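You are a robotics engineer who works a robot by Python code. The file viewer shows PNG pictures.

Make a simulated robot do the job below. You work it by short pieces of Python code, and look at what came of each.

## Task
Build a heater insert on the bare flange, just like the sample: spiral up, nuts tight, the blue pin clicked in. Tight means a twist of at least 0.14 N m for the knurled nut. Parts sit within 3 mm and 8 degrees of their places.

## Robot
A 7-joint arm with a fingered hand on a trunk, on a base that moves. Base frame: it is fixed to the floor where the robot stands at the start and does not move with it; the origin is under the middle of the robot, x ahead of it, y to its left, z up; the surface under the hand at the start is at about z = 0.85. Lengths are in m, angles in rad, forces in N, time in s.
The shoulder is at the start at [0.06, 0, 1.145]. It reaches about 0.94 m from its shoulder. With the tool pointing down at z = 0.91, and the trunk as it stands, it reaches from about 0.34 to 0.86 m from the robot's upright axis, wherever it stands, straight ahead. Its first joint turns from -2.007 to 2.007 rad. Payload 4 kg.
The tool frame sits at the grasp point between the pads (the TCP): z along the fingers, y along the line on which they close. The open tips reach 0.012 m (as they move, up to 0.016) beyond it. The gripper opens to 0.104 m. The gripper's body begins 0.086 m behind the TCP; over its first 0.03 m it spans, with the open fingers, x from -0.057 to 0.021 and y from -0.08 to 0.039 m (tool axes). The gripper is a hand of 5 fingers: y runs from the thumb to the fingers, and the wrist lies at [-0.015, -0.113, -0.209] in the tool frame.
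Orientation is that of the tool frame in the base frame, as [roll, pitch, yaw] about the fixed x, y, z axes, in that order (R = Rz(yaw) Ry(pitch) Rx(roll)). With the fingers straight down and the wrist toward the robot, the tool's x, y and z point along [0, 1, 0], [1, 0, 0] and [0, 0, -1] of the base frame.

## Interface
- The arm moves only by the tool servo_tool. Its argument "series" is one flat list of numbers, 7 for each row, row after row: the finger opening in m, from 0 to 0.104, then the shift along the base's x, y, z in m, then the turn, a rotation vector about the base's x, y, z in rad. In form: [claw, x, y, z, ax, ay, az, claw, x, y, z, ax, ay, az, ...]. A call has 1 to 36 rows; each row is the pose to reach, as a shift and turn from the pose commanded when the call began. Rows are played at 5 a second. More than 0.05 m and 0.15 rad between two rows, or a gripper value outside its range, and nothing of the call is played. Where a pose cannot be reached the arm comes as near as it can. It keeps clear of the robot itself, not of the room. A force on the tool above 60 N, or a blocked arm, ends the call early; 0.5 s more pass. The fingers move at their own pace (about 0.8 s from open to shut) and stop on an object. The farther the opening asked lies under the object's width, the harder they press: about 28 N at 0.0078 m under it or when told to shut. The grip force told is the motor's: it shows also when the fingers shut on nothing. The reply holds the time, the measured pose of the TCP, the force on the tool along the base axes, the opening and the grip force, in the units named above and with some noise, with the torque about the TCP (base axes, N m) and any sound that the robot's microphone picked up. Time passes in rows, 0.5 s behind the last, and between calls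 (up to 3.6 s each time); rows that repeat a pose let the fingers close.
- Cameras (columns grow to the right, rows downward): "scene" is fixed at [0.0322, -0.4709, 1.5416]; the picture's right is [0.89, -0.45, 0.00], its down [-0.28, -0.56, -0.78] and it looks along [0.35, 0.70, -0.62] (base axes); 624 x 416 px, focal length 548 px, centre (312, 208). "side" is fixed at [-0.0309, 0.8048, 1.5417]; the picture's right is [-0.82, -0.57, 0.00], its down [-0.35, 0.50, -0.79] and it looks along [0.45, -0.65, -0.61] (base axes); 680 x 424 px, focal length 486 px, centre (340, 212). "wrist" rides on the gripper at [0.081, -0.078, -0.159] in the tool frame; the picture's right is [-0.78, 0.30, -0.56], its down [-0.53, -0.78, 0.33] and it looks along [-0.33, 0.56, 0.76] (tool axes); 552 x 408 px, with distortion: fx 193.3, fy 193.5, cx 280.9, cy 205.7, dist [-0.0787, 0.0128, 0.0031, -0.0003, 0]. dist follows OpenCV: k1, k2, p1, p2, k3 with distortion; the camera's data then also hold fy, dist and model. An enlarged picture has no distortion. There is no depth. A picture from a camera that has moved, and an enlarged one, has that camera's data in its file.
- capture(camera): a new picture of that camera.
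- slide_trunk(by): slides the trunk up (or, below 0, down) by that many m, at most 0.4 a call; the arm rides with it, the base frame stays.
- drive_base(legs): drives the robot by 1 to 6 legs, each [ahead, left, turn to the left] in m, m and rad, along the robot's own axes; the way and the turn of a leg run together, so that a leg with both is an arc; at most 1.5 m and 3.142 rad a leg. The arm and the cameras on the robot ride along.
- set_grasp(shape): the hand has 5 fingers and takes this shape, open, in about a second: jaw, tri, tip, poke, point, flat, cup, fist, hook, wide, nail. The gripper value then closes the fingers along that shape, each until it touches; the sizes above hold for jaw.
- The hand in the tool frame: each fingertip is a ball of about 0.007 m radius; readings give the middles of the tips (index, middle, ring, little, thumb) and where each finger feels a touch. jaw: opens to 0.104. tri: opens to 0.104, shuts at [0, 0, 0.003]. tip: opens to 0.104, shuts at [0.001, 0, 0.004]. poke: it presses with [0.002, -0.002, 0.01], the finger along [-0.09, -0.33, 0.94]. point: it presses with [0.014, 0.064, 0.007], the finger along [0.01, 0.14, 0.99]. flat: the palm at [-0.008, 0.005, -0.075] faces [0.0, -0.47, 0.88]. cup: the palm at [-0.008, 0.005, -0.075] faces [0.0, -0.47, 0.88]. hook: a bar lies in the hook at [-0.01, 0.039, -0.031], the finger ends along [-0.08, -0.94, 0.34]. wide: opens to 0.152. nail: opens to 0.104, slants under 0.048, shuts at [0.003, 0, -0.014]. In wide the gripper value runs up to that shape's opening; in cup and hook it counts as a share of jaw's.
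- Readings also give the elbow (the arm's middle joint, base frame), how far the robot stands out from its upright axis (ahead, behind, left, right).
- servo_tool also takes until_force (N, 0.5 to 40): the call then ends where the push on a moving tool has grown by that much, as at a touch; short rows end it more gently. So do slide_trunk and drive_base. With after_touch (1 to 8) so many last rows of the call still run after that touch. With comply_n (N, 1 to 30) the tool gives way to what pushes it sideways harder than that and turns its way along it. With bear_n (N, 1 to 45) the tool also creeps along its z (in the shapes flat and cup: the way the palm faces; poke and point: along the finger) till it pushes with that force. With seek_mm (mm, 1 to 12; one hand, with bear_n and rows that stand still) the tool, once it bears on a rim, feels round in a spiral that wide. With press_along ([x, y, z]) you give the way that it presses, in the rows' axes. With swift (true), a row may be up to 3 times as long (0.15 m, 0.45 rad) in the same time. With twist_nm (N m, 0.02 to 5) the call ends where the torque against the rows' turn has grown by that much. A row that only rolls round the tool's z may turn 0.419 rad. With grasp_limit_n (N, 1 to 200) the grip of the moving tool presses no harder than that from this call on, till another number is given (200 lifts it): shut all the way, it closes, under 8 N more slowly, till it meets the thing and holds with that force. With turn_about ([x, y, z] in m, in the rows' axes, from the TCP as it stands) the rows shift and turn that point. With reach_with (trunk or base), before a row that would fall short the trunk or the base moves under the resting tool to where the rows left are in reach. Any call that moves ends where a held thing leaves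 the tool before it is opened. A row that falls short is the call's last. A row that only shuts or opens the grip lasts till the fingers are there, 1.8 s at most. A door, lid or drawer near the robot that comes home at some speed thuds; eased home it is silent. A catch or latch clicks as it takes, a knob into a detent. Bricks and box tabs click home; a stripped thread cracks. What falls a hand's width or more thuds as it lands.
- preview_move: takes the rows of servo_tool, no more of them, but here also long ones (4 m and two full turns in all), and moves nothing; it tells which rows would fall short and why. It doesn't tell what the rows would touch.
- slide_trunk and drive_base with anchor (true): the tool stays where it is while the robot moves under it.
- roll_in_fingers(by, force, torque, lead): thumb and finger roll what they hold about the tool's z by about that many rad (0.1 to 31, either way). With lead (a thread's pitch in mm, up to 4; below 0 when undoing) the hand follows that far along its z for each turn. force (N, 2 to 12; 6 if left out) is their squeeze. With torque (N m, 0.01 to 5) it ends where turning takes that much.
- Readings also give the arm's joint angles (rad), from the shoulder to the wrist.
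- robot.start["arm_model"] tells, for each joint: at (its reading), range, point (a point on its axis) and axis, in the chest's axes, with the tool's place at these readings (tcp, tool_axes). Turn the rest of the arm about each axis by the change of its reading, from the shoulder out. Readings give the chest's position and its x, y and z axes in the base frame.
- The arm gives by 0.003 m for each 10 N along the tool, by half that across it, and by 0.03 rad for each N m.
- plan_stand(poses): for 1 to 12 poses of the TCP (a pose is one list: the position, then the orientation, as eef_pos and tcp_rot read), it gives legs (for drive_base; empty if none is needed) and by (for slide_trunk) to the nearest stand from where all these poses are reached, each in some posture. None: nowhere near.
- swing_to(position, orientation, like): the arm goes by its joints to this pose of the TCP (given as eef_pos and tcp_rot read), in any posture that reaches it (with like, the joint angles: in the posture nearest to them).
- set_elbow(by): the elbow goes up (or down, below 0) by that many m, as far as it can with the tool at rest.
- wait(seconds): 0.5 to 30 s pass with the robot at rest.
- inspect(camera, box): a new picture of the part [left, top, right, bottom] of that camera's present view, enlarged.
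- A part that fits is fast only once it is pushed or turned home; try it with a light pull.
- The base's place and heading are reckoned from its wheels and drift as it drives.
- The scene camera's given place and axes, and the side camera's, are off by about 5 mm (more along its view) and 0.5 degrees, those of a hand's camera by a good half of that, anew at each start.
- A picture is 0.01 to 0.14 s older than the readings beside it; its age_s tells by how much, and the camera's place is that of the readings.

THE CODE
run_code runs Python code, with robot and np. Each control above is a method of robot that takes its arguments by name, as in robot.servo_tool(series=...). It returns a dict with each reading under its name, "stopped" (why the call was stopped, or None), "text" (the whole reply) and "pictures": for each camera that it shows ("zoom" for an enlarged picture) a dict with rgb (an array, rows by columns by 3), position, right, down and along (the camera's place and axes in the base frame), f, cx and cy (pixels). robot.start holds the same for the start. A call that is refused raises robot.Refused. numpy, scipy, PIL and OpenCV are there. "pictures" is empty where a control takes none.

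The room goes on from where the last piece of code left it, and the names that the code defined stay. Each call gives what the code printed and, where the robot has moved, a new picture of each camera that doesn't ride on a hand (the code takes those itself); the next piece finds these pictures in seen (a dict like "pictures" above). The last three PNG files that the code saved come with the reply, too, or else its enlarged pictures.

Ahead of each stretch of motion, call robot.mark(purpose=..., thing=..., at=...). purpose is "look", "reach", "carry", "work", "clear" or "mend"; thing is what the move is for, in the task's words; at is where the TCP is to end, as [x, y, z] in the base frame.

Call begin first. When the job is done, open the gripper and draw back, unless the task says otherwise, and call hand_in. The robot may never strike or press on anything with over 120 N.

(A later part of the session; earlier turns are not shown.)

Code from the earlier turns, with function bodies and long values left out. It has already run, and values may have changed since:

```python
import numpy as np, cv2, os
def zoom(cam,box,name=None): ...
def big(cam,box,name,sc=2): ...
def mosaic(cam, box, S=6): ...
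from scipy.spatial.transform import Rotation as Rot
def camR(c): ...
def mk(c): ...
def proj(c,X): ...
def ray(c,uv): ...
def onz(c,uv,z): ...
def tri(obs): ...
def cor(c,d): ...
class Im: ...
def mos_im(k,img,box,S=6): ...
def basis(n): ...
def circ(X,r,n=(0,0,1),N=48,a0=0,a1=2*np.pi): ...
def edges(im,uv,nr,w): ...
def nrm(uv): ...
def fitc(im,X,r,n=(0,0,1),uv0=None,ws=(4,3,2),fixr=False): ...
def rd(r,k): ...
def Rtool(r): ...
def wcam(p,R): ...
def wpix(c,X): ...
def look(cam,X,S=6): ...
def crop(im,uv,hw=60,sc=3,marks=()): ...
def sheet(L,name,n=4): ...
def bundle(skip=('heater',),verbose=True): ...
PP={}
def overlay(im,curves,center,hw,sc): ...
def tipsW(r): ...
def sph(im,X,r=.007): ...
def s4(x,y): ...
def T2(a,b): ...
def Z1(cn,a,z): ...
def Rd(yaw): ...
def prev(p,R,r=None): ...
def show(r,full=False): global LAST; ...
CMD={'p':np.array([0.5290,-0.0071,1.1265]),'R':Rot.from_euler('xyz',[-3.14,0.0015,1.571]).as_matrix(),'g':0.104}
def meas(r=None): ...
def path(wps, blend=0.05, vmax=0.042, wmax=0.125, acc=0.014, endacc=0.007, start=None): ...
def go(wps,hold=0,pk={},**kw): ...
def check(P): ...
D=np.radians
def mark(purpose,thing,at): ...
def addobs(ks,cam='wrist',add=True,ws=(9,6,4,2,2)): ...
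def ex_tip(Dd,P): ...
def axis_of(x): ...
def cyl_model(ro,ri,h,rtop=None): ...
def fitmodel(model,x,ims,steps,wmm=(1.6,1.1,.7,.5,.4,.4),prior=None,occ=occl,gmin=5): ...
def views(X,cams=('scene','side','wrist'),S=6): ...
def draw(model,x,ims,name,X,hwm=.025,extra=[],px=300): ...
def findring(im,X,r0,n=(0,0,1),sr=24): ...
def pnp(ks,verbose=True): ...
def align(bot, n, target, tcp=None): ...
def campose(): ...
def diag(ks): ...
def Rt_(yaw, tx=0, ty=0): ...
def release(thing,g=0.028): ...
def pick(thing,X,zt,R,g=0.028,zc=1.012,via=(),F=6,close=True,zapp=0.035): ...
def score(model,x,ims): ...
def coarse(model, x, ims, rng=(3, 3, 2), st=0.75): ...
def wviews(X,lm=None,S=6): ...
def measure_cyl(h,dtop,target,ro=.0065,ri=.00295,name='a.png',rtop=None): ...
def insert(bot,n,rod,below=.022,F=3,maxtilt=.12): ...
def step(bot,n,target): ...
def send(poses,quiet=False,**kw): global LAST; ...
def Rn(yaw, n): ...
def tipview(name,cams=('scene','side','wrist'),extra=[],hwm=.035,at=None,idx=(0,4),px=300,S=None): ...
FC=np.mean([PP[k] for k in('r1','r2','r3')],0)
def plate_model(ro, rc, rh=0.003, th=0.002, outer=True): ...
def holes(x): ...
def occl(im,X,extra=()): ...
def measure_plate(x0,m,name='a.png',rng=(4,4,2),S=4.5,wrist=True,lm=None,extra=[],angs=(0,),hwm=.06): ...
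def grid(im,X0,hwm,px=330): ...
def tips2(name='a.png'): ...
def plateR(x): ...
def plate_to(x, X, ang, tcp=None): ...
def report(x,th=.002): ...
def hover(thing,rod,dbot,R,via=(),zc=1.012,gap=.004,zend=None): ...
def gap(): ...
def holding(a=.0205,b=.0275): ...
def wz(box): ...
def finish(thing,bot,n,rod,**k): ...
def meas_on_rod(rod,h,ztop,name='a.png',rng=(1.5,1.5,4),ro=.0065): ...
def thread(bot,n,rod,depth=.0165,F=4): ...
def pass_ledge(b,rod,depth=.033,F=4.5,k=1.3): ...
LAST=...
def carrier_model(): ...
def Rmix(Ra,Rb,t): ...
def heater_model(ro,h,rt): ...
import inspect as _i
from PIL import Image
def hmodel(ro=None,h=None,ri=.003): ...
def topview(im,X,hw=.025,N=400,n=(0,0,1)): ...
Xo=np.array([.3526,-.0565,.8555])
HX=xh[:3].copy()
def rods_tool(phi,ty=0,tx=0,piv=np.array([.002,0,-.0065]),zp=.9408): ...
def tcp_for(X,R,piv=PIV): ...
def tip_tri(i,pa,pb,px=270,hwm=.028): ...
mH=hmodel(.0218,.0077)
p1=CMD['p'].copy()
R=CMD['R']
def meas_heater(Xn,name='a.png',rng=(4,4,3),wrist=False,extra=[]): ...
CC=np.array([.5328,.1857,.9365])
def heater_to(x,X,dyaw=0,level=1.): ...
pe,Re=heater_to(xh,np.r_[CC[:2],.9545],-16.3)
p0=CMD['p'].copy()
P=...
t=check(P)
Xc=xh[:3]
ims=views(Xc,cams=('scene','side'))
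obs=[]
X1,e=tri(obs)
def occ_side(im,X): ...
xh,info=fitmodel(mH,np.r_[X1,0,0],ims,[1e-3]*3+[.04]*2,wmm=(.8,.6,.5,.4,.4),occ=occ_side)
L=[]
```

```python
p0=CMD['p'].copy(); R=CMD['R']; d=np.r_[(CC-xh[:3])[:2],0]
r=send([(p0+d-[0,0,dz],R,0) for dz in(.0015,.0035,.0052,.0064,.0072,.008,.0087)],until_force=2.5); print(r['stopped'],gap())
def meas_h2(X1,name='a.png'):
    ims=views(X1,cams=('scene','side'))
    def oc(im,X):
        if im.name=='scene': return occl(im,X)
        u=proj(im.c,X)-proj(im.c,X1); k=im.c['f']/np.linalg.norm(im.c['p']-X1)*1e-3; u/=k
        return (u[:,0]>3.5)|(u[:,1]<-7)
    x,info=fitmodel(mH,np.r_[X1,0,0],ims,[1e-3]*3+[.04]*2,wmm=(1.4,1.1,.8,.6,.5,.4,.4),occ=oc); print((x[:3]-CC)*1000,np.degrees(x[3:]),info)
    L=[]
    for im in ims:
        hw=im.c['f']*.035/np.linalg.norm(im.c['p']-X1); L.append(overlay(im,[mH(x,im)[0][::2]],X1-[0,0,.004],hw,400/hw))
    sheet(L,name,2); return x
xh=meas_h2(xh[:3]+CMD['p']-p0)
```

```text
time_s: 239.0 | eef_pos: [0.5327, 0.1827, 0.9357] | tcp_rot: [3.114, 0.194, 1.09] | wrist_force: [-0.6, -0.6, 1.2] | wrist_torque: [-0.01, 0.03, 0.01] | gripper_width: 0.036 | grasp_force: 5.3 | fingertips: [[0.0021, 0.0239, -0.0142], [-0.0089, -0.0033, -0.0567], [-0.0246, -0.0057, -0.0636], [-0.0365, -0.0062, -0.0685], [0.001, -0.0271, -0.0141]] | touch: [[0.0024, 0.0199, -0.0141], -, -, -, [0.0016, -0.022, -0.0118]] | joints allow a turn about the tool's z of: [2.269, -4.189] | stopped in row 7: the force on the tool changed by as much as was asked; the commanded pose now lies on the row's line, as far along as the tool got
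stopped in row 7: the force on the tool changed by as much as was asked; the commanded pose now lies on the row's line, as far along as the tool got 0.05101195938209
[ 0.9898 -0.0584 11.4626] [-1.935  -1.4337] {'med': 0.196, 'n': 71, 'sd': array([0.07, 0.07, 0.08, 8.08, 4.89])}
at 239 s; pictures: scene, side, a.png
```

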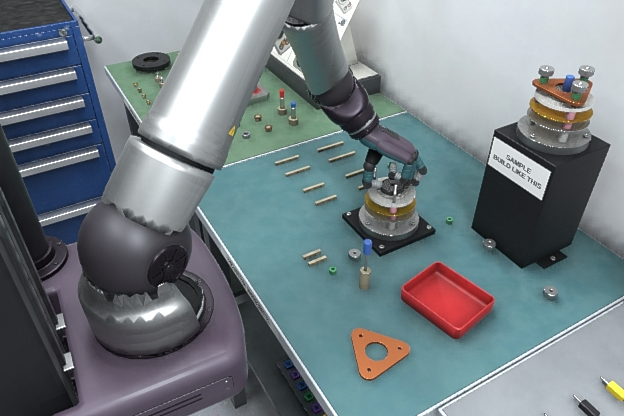

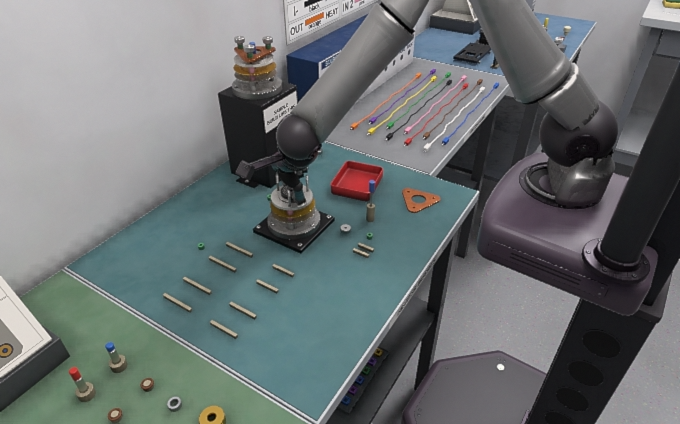

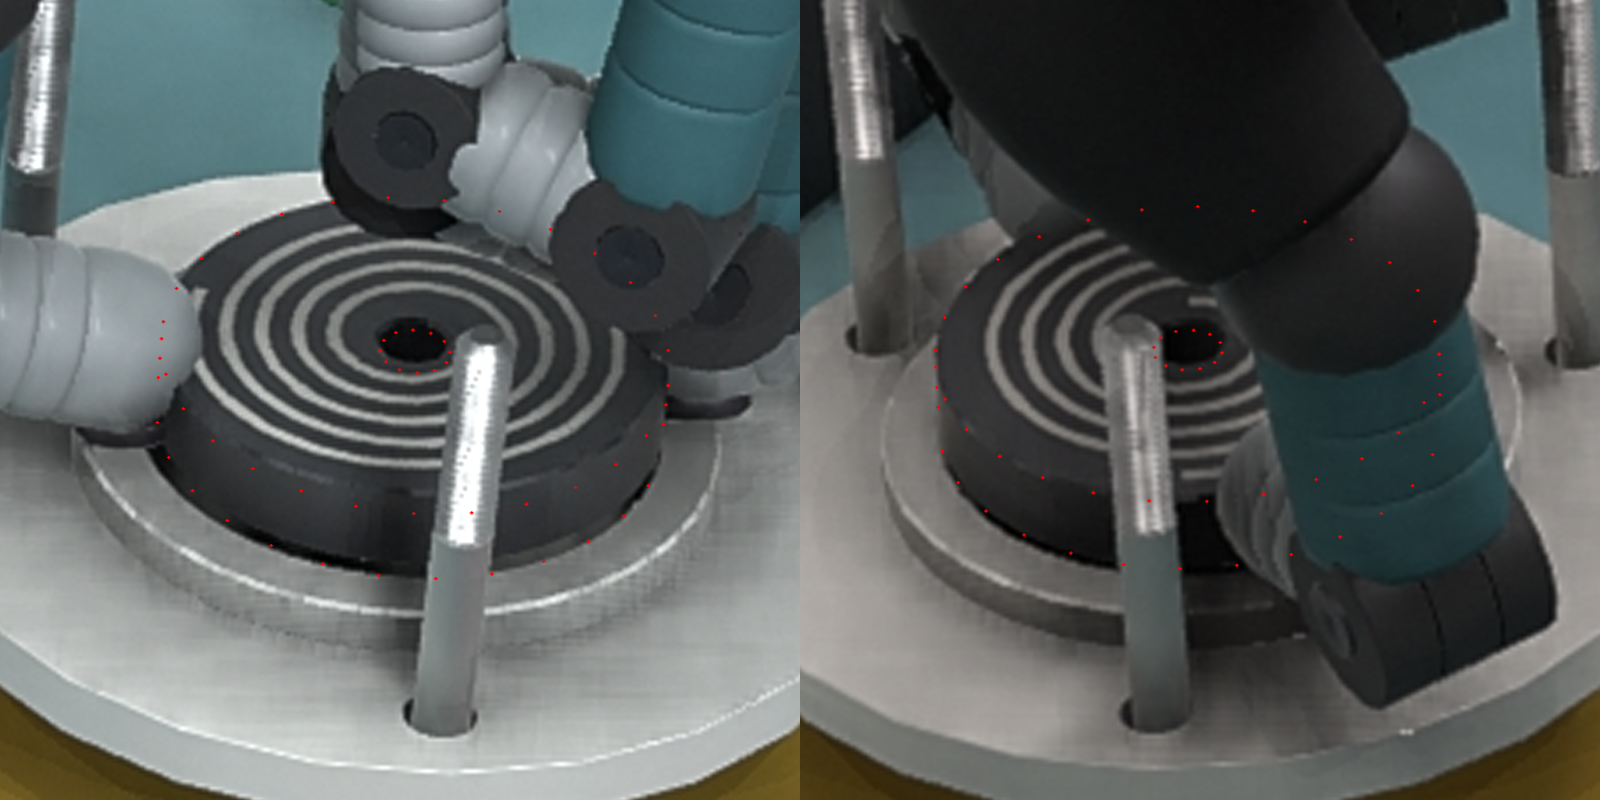

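```python
xh=meas_h2(xh[:3]+[0,0,.0011])
im=look('wrist',xh[:3],S=4.5); Image.fromarray(cv2.resize(im.rgb,None,fx=2,fy=2,interpolation=cv2.INTER_CUBIC)).save('b.png')
```

```text
[ 0.8075  0.1989 12.3075] [-1.523   1.2034] {'med': 0.101, 'n': 108, 'sd': array([0.06, 0.06, 0.07, 5.6 , 4.06])}
at 239 s; pictures: a.png, b.png
```

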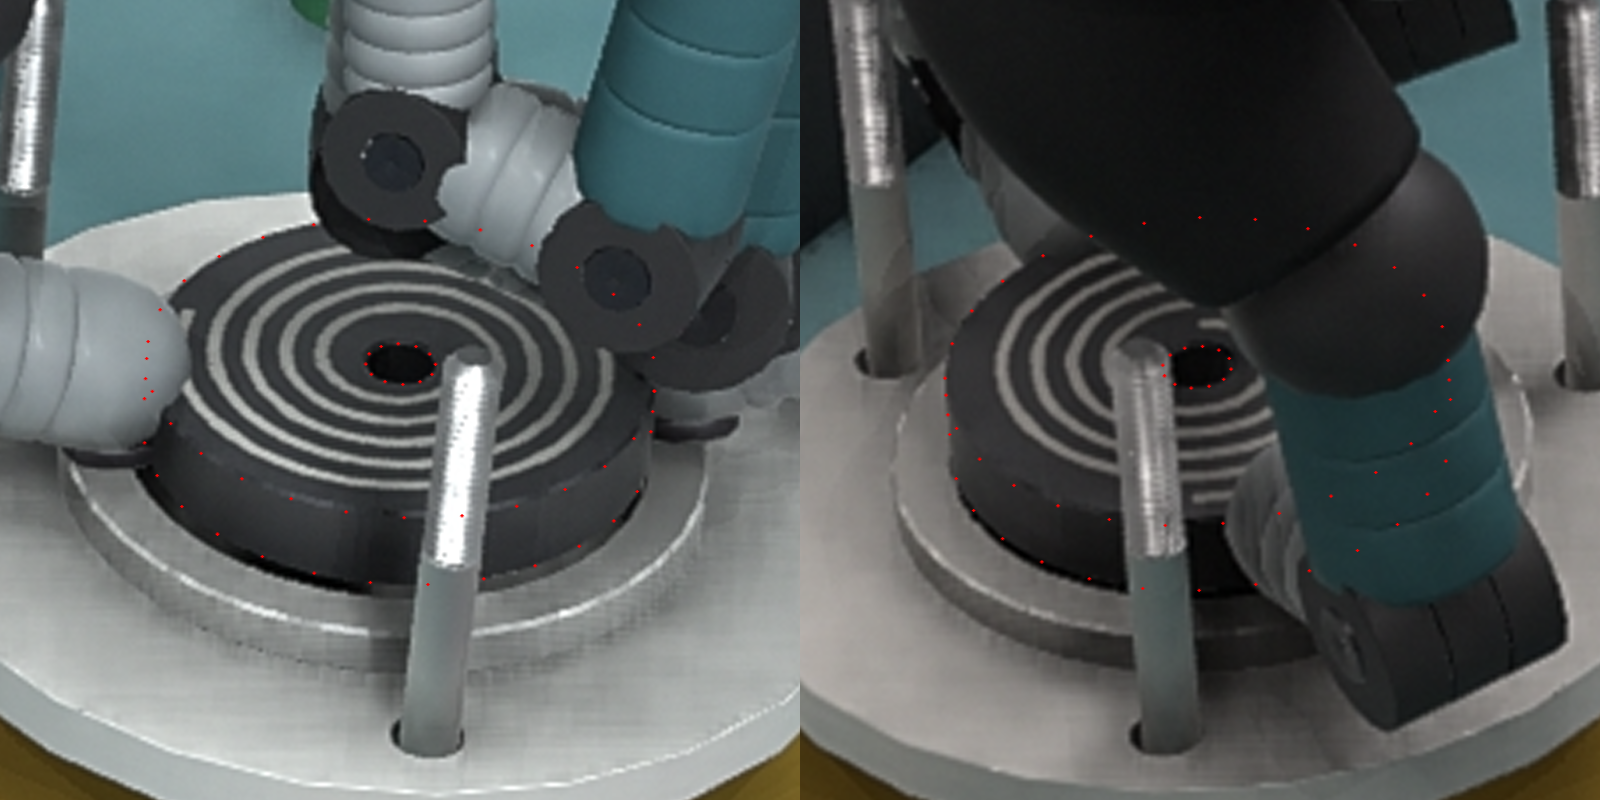

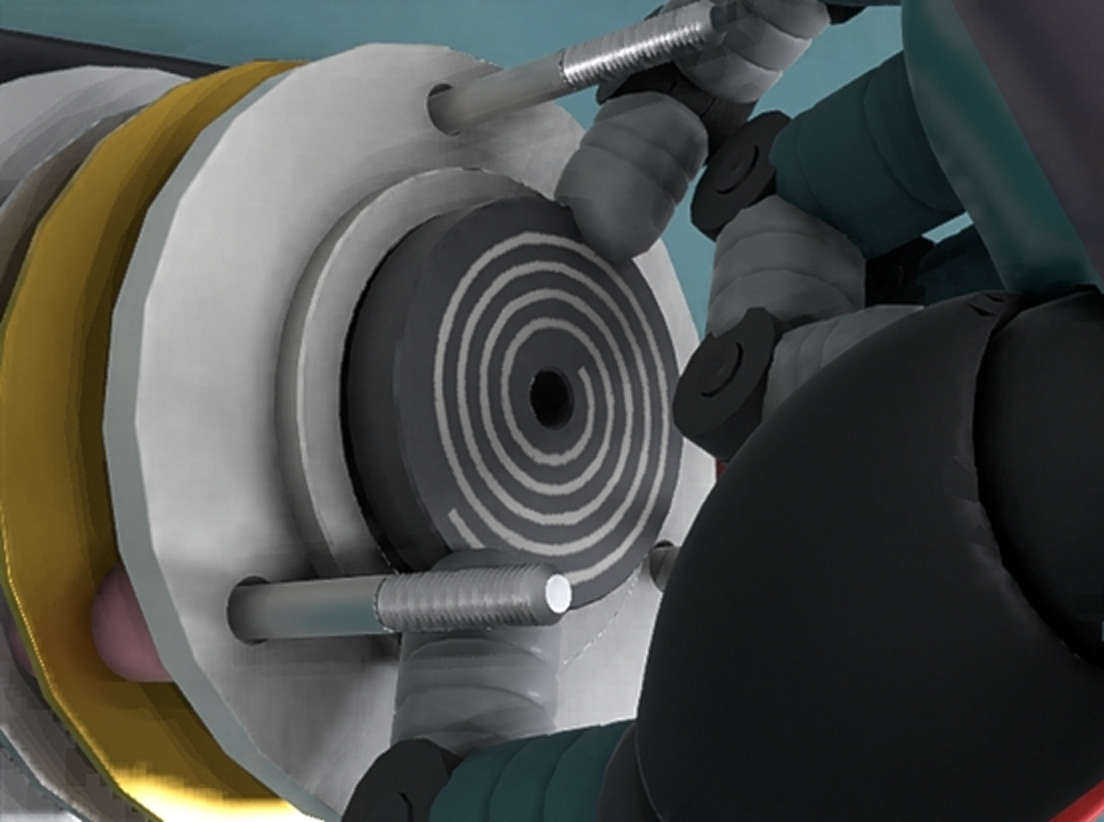

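```python
p0=CMD['p'].copy(); R=CMD['R']; d=np.array([-.00095,-.0001,0])
r=send([(p0+d*.6+[0,0,.0003],R,0),(p0+d,R,0),(p0+d-[0,0,.0003],R,0)]); print(gap())
xh=meas_h2(xh[:3]+d)
```

```text
time_s: 239.9 | eef_pos: [0.5305, 0.1819, 0.9352] | tcp_rot: [3.114, 0.194, 1.09] | wrist_force: [1.0, 0.8, 1.5] | wrist_torque: [0.0, 0.04, -0.02] | gripper_width: 0.0364 | grasp_force: 3.1 | fingertips: [[0.0021, 0.0239, -0.0142], [-0.0087, -0.003, -0.0551], [-0.0244, -0.0055, -0.062], [-0.0355, -0.0063, -0.0682], [0.0013, -0.0267, -0.0151]] | touch: [[0.0026, 0.0198, -0.0139], -, -, -, [0.0022, -0.0215, -0.0134]] | joints allow a turn about the tool's z of: [2.269, -4.189]
0.05061432603522446
[-0.3487 -0.6745 12.107 ] [-1.2953  0.2222] {'med': 0.139, 'n': 105, 'sd': array([0.07, 0.06, 0.07, 6.53, 4.85])}
at 240 s; pictures: scene, side, a.png
```

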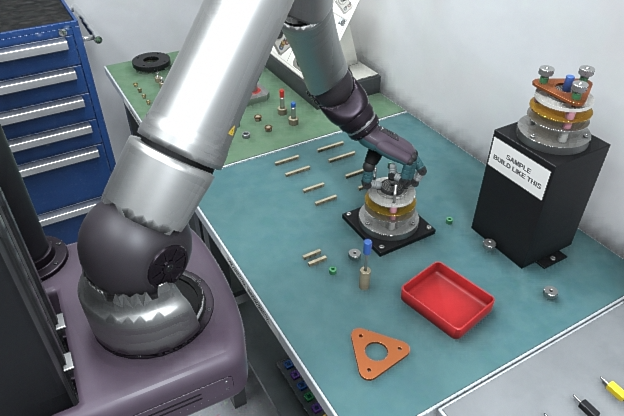

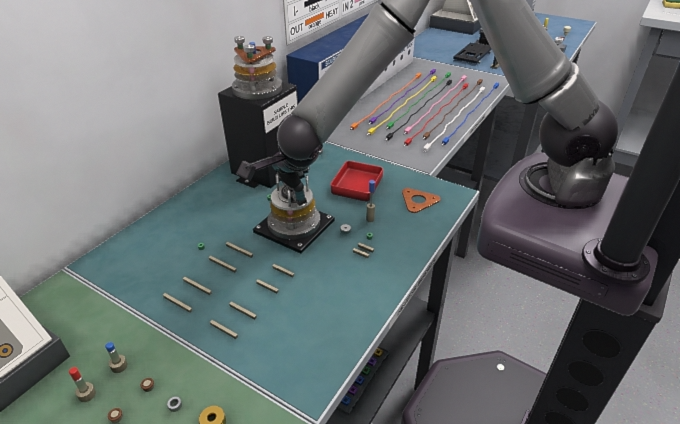

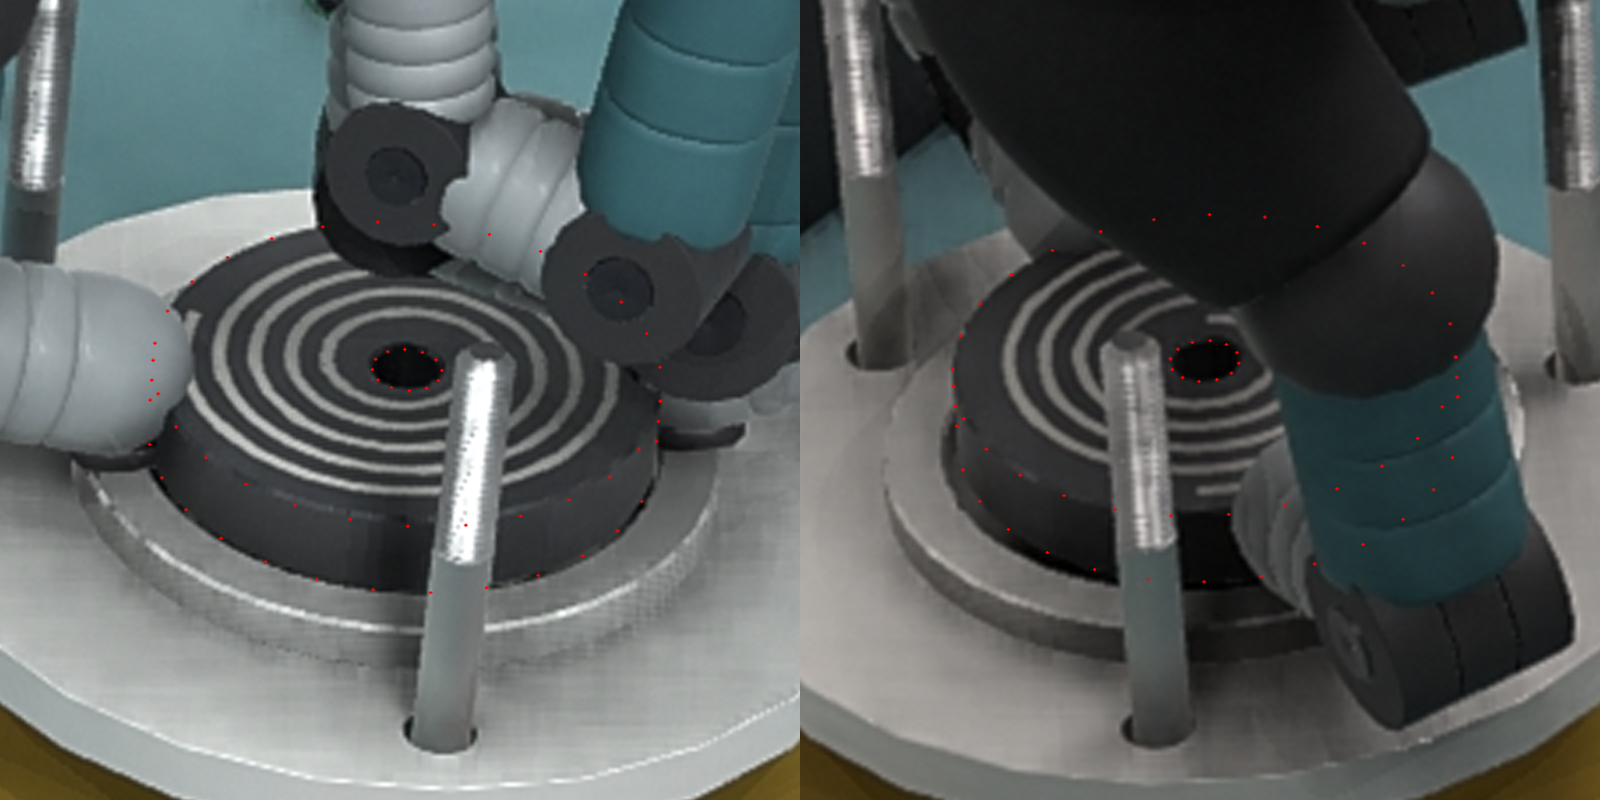

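```python
p0=CMD['p'].copy(); R=CMD['R']; d=np.array([.0002,.0004,-.0001])
mark('clear','heater',p0+d)
r=send([(p0+d,R,0),(p0+d,R,0),(p0+d,R,.047)]); print(gap())
xh=meas_h2(CC+[0,0,.0085])
```

```text
time_s: 241.5 | eef_pos: [0.5311, 0.1814, 0.9347] | tcp_rot: [3.115, 0.195, 1.091] | wrist_force: [1.6, -1.0, 4.4] | mean force: [0.78, -0.29, 3.04] | wrist_torque: [0.09, 0.11, 0.04] | gripper_width: 0.0472 | grasp_force: 0.0 | fingertips: [[0.0009, 0.0298, -0.0141], [-0.0087, -0.003, -0.0551], [-0.0244, -0.0055, -0.062], [-0.0355, -0.0063, -0.0682], [-0.0003, -0.0307, -0.0133]] | touch: [-, -, -, -, [0.0066, -0.0268, -0.0076]] | joints allow a turn about the tool's z of: [2.269, -4.189]
0.06051718764119827
[-0.4137 -0.6539  7.8332] [0.2918 0.2801] {'med': 0.127, 'n': 128, 'sd': array([0.06, 0.06, 0.06, 4.59, 3.96])}
at 242 s; pictures: scene, side, a.png
```

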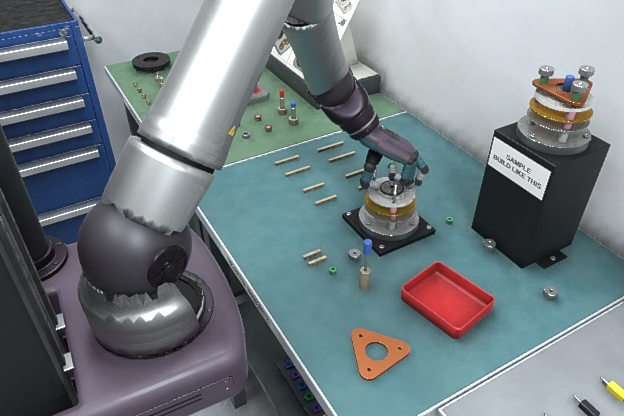

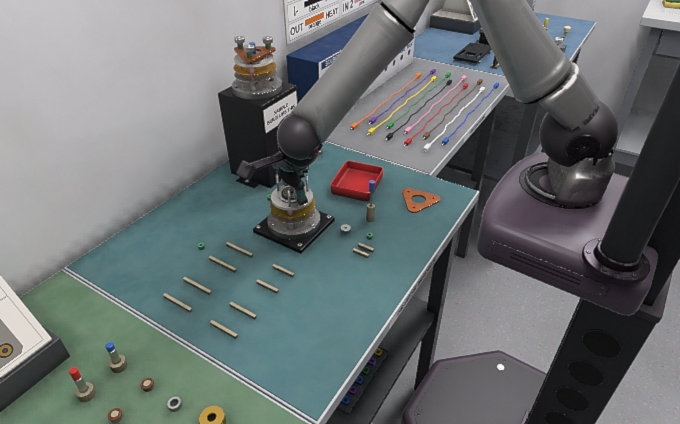

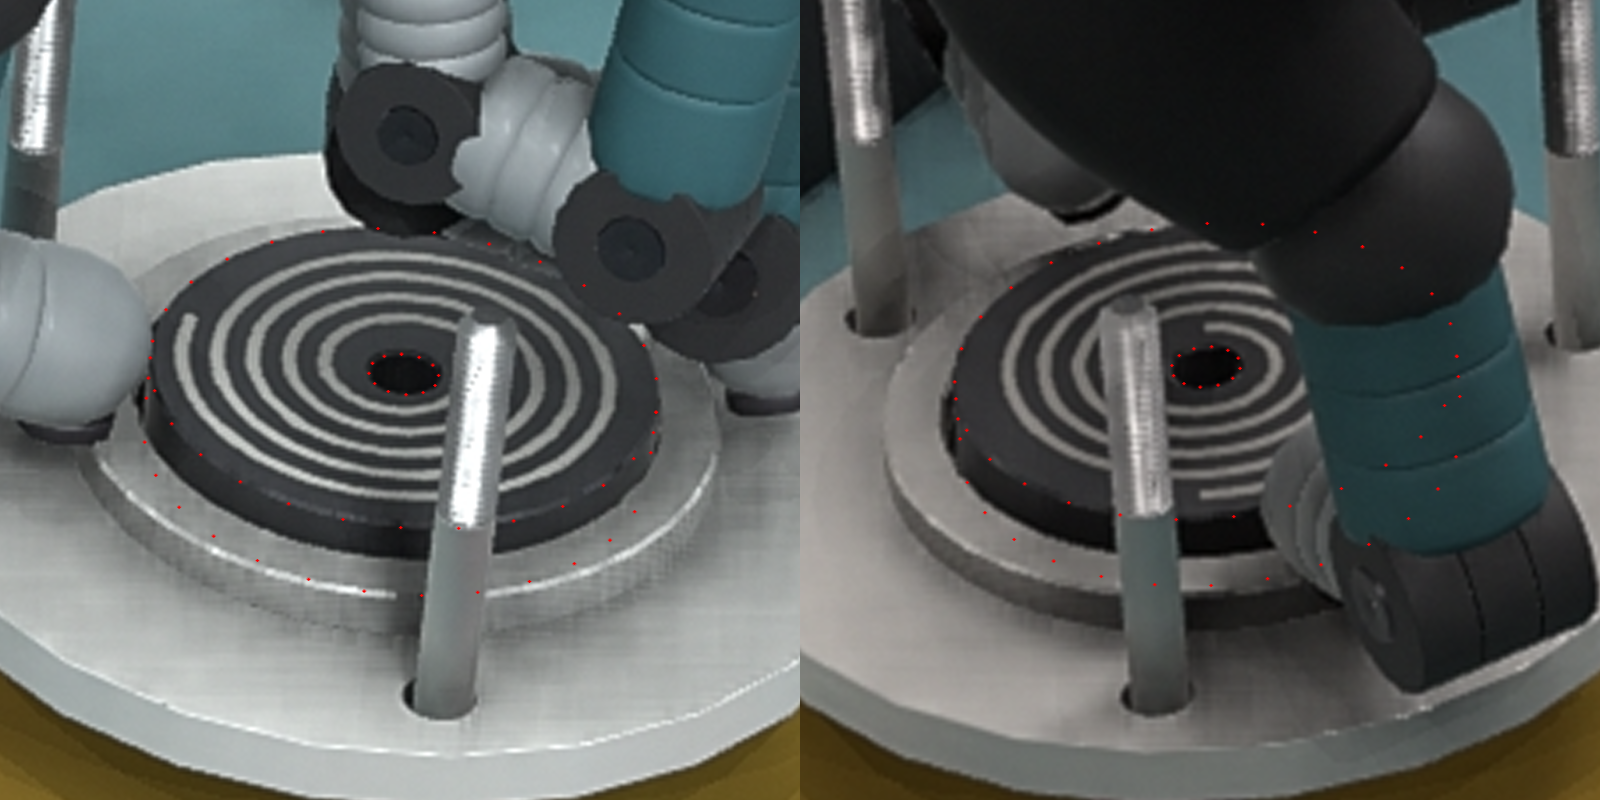

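```python
HC=xh[:3].copy(); PP['heater']=HC
def tri_model(rc=.0175,de=.0315,rh=.003):
    base=plate_model(.05,rc,rh,.005,outer=False)
    def f(x,im):
        Pn,Tn=base(x,im); Pn=[Pn];Tn=[Tn]; X=x[:3]; a,b,_=basis(axis_of(x))
        for k in range(3):
            an=x[5]+np.pi/3+k*2*np.pi/3; u=np.cos(an)*a+np.sin(an)*b; v=-np.sin(an)*a+np.cos(an)*b; s=np.linspace(-.028,.028,14)
            Pn.append(X+de*u+np.outer(s,v)); Tn.append(np.tile(v,(14,1)))
        return np.vstack(Pn),np.vstack(Tn)
    return f
imo=views(Xo,cams=('scene','side'),S=6)
mo=lambda x,im: tri_model(x[6],x[7],x[8])(x[:6],im)
xo,info=fitmodel(mo,np.r_[Xo,0,0,D(100.2),.0175,.0315,.003],imo,[1e-3]*3+[.025]*3+[1e-3]*3,wmm=(1.2,.8,.6,.5,.4),occ=lambda im,X:np.zeros(len(X),bool))
print(xo,np.degrees(xo[3:6]),info); draw(mo,xo,imo,'a.png',Xo,hwm=.06,px=380)
mO=tri_model(*xo[6:]); OX=xo[:3].copy(); OA=xo[5]
u=np.array([np.cos(OA),np.sin(OA),0])
for i in imo:
    s=np.arange(.044,.056,.0005); print(i.name,np.round(i.samp(proj(i.c,OX+np.outer(s,u)))[:,0]))
Ro=Rt_(np.degrees(OA)-180,2,10); PIVN=np.array([.0015,-.0005,-.0057])
po=tcp_for(np.r_[(OX+u*.034)[:2],.8503],Ro,PIVN+[0,0,0])
p0=CMD['p'].copy()
P=path([(p0+[0,0,.062],None,.047),([.40,.04,1.0],Rmix(CMD['R'],Ro,.75),.044),(po+[0,0,.10],Ro,.044),(po+[0,0,.009],Ro,.044)],blend=[.012,.04,.05])
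print(po,len(P)); print(check(P))
```

```text
[ 0.3527 -0.0565  0.8555 -0.0006  0.0007  1.7479  0.0176  0.0327  0.003 ] [ -0.0367   0.0404 100.1479] {'med': 0.06, 'n': 299, 'sd': array([0.03, 0.03, 0.03, 1.42, 1.33, 1.04, 0.04, 0.04, 0.03])}
scene [193. 192. 192. 191. 192. 193. 193. 192. 191. 192. 192. 192. 193. 194. 191. 159. 107.  93.  91.  92.  93.  95.  95.  96.  95.]
side [186. 186. 187. 187. 187. 187. 188. 188. 188. 187. 187. 187. 187. 189. 187. 172. 120.  78.  56.  51.  48.  46.  44.  41.  39.]
[ 0.3463 -0.0234  0.8444] 16
every row is in reach
at 242 s; pictures: scene, side, a.png
```

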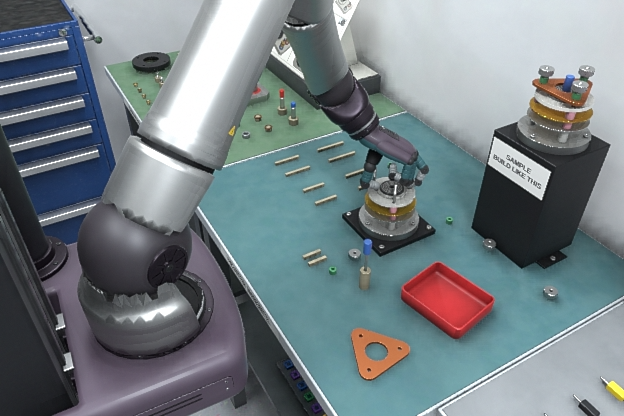

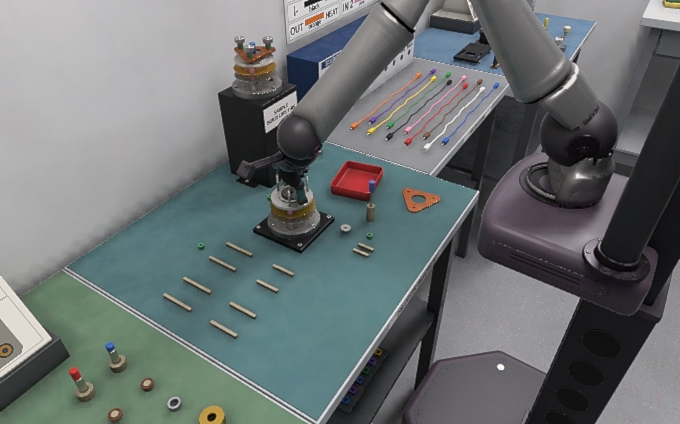

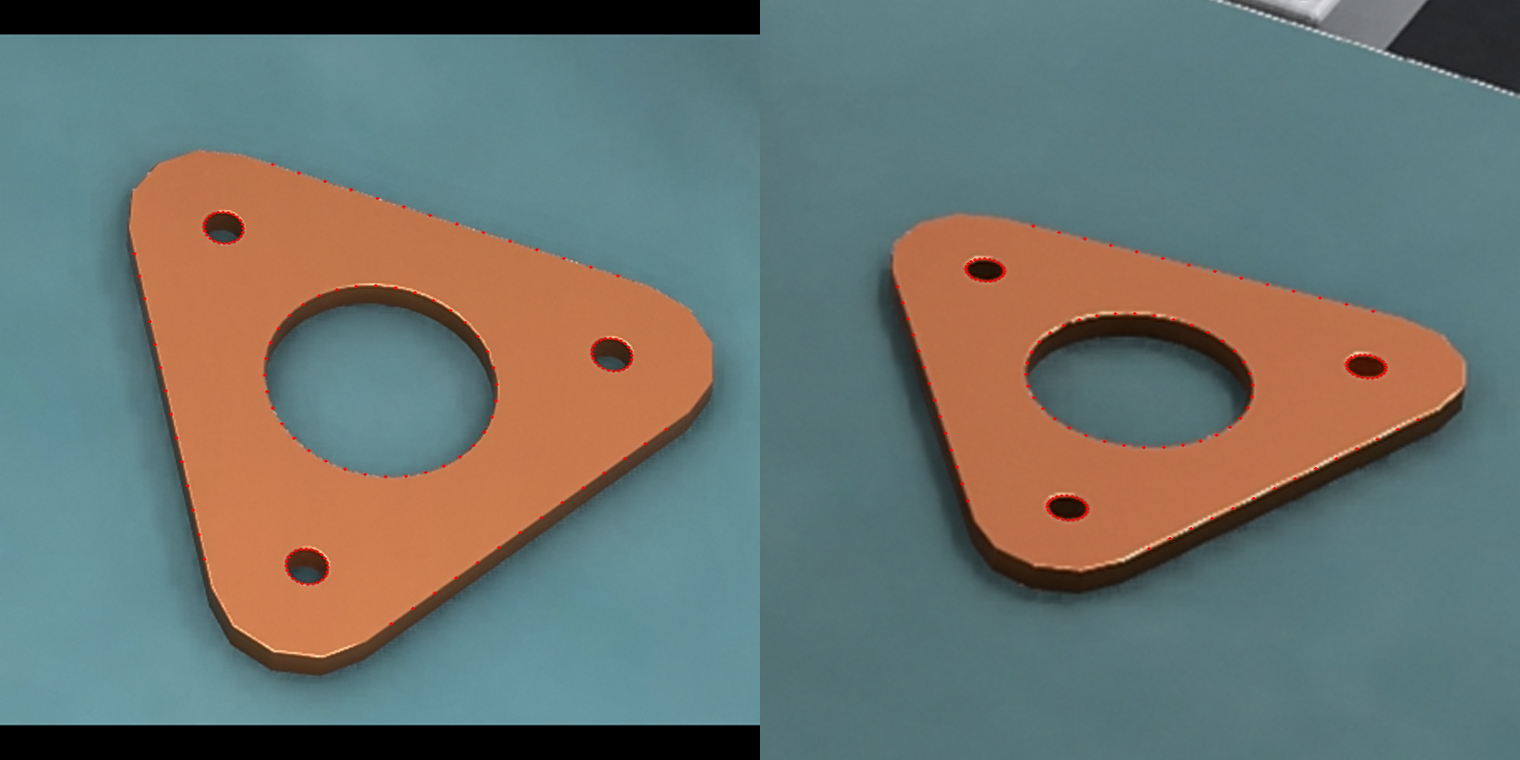

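```python
OG=OX+u*.0346
po=tcp_for(np.r_[OG[:2],.8503],Ro,PIVN)
P=path([(p0+[0,0,.062],None,.047),([.40,.04,1.0],Rmix(CMD['R'],Ro,.75),.044),(po+[0,0,.10],Ro,.044),(po+[0,0,.009],Ro,.044)],blend=[.012,.04,.05],acc=.01)
mark('reach','orange triangle plate',po); r=send(P+[P[-1]]); tips2('a.png'); print(tipsW(LAST)[[0,4]],rd(LAST,'joint angles'))
```

```text
time_s: 245.8 | eef_pos: [0.3461, -0.0254, 0.854] | tcp_rot: [-3.108, -0.17, 0.174] | wrist_force: [-0.6, -0.5, 0.6] | wrist_torque: [-0.01, -0.01, -0.03] | gripper_width: 0.0431 | grasp_force: 0.0 | fingertips: [[0.0005, 0.0288, -0.0131], [-0.0094, -0.0041, -0.0467], [-0.0251, -0.0072, -0.0547], [-0.0363, -0.0085, -0.0617], [0.001, -0.031, -0.0145]] | joints allow a turn about the tool's z of: [3.491, -0.349]
[[ 0.3496 -0.0545  0.866 ]
 [ 0.3392  0.0044  0.8695]] [-1.091  0.965 -0.773  2.433 -1.026  0.017  3.03 ]
at 246 s; pictures: scene, side, a.png
```

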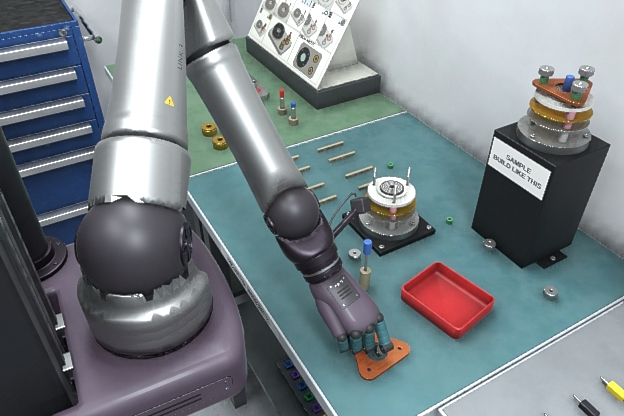

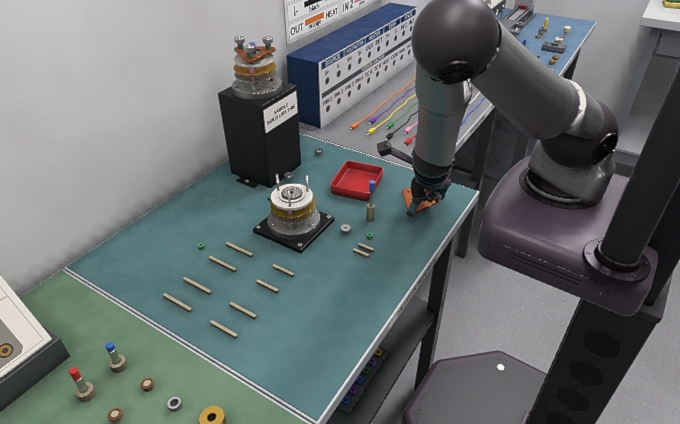

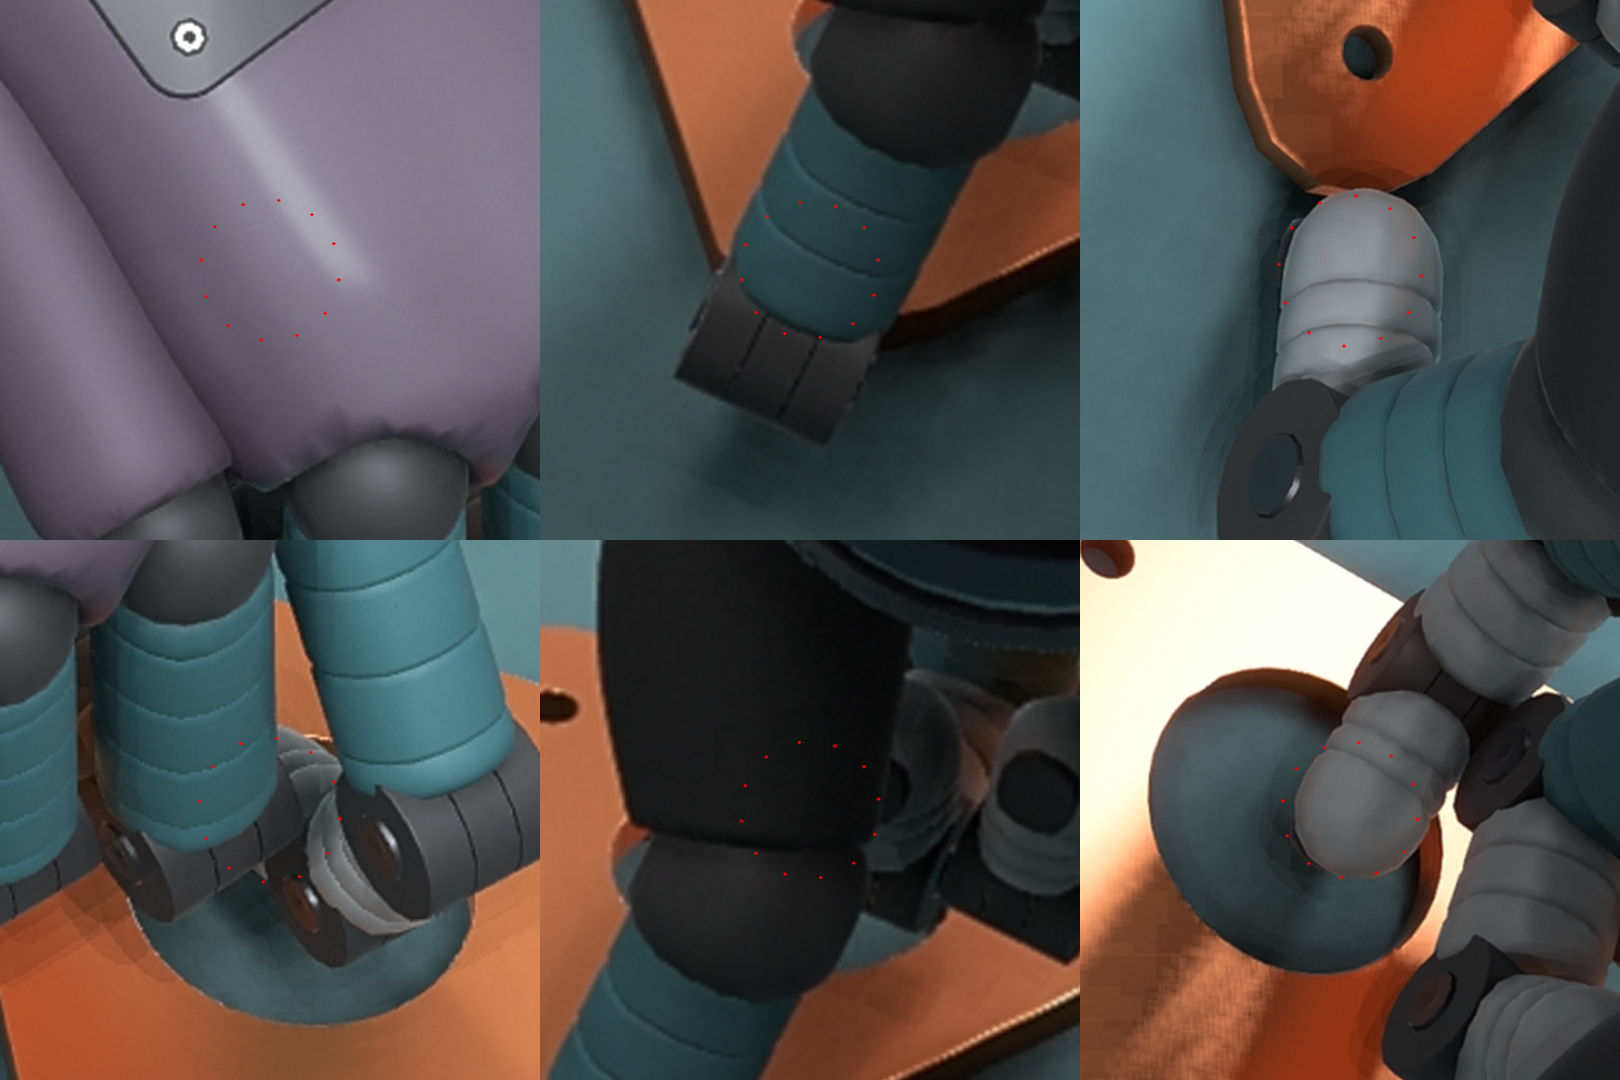

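```python
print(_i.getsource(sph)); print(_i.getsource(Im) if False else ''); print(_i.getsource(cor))
imw=look('wrist',OG+[0,0,.005],S=3)
def reg_shift(imw,model,x,rng=(5,5,0),occ=occl):
    x1=coarse(model,x,[imw],rng,.5)
    m3=lambda y,im: model(np.r_[y[:3],x[3:]],im)
    y,info=fitmodel(m3,x1[:3],[imw],[1e-3]*3,wmm=(1.2,.8,.6,.5,.4),occ=occ); print('apparent shift mm',np.round((y-x[:3])*1000,2),info); return y-x[:3]
xO=np.r_[OX,0,0,OA]
dsh=reg_shift(imw,mO,xO)
T=tipsW(LAST)
def ball_uv(im,X,r,a0,a1,ws=(14,8,5,3)):
    c=im.c; u0=proj(c,X); k=c['f']*r/np.linalg.norm(X-c['p']); off=np.zeros(2); t=np.radians(np.linspace(a0,a1,40)); nr=np.c_[np.cos(t),np.sin(t)]
    Q=proj(c,sph(im,X,r))-u0; an=np.arctan2(Q[:,1],Q[:,0]); rr=np.interp(t,an,np.linalg.norm(Q,axis=1),period=2*np.pi)
    for w in ws:
        d,s=edges(im,u0+off+nr*rr[:,None],nr,w); w0=np.minimum(s/np.median(s),1); wt=w0.copy()
        for _ in range(6):
            x=np.linalg.lstsq(nr*wt[:,None],d*wt,rcond=None)[0]; e=d-nr@x; wt=w0/np.sqrt(1+(e/.5)**2)
        off+=x
    return u0+off,float(np.median(abs(e))),u0+off+nr*rr[:,None]
ut,e1,c1=ball_uv(imw,T[4],.0078,-175,-5); ui,e2,c2=ball_uv(imw,T[0],.0064,20,200); print(e1,e2)
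Rz0=Rt_(np.degrees(OA)-180)
for nme,uv,z in(('thumb',ut,T[4][2]),('index',ui,T[0][2])):
    for dz in(0,.001): print(nme,dz,np.round((onz(imw.c,uv,z+dz+dsh[2])-dsh-OG)@Rz0*1000,2))
Xc=OG+dsh+[0,0,.005]; hw=imw.c['f']*.055/np.linalg.norm(imw.c['p']-Xc)
Image.fromarray(crop(imw,proj(imw.c,Xc),hw,450/hw,[proj(imw.c,mO(xO,imw)[0]+dsh),c1,c2])).save('a.png')
```

```text
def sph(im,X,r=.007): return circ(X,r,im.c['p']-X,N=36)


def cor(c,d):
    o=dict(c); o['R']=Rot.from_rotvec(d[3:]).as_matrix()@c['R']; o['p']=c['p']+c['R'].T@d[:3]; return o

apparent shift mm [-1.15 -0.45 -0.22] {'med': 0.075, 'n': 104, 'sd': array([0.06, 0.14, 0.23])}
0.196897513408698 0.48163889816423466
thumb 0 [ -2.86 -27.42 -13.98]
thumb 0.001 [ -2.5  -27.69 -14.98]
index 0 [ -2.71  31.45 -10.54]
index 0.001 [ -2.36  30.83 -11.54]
at 246 s; pictures: a.png
```

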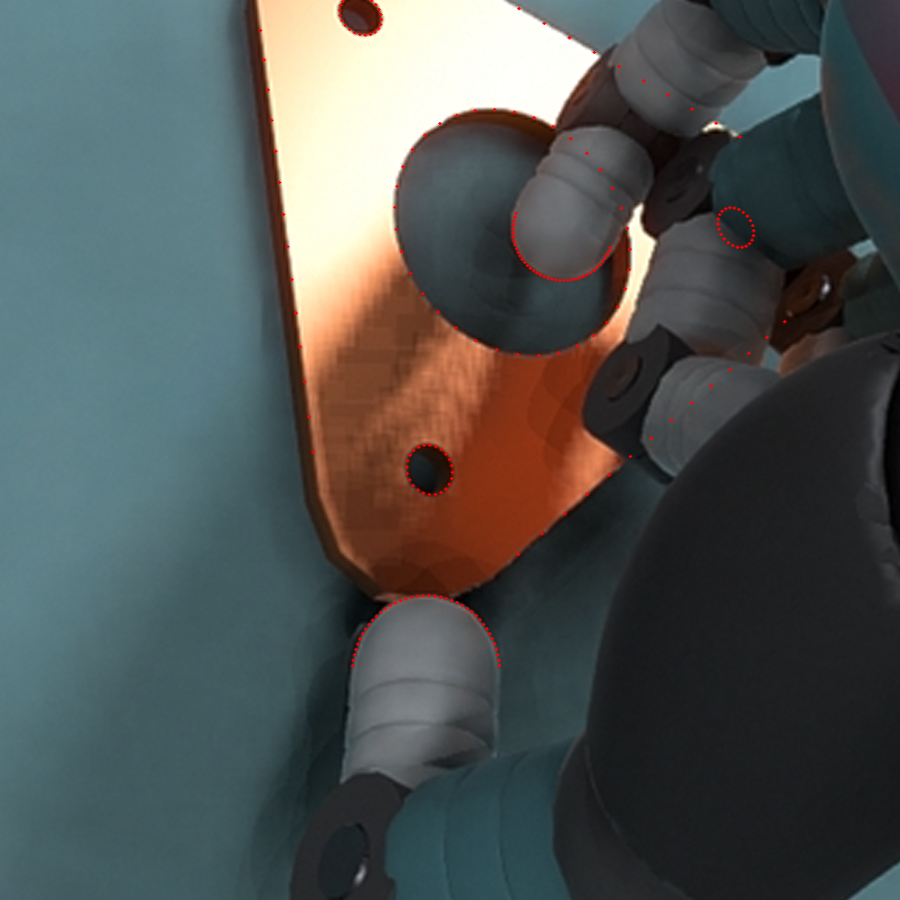

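```python
p0=CMD['p'].copy(); R0_=CMD['R']; R=Rt_(np.degrees(OA)-180,.5,10); d=Rz0@np.array([.0012,-.002,0])
r=send([(p0+d*f-[0,0,dz],Rmix(R0_,R,f),.044) for f,dz in((.6,.0015),(1,.004),(1,.0065),(1,.008),(1,.009),(1,.010),(1,.011),(1,.012))],until_force=3.5)
if r['stopped']:
    r=send([(CMD['p'],R,0)]*3,grasp_limit_n=14,bear_n=4,press_along=[0,0,-1]); print(gap())
imw=look('wrist',OG+[0,0,.005],S=3)
Image.fromarray(crop(imw,proj(imw.c,Xc),hw,450/hw,[proj(imw.c,mO(xO,imw)[0]+dsh)])).save('a.png')
```

```text
time_s: 247.8 | eef_pos: [0.3452, -0.0225, 0.8434] | tcp_rot: [-3.136, -0.169, 0.179] | wrist_force: [-0.4, 0.8, 0.2] | wrist_torque: [-0.01, -0.01, -0.02] | gripper_width: 0.0443 | grasp_force: 0.0 | fingertips: [[0.0002, 0.0293, -0.0145], [-0.0094, -0.0041, -0.0467], [-0.0251, -0.0072, -0.0547], [-0.0363, -0.0085, -0.0617], [0.0019, -0.0304, -0.0151]] | touch: [[-0.0041, 0.0247, -0.0072], -, -, -, -] | joints allow a turn about the tool's z of: [4.538, -0.349] | stopped in row 8: the force on the tool changed by as much as was asked; the commanded pose now lies on the row's line, as far along as the tool got
time_s: 249.9 | eef_pos: [0.3452, -0.0226, 0.8438] | tcp_rot: [-3.132, -0.17, 0.179] | wrist_force: [0.2, 1.0, 3.6] | mean force: [-0.48, 0.78, 5.14] | wrist_torque: [0.08, 0.0, 0.04] | gripper_width: 0.029 | grasp_force: 14.1 | fingertips: [[0.0023, 0.021, -0.014], [-0.0094, -0.0028, -0.0578], [-0.0253, -0.0056, -0.0646], [-0.036, -0.0066, -0.0704], [0.0017, -0.0229, -0.0152]] | touch: [[-0.0014, 0.0161, -0.0089], -, -, -, [0.003, -0.0186, -0.009]] | joints allow a turn about the tool's z of: [4.538, -0.349]
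0.04392049635420802
at 250 s; pictures: scene, side, a.png
```

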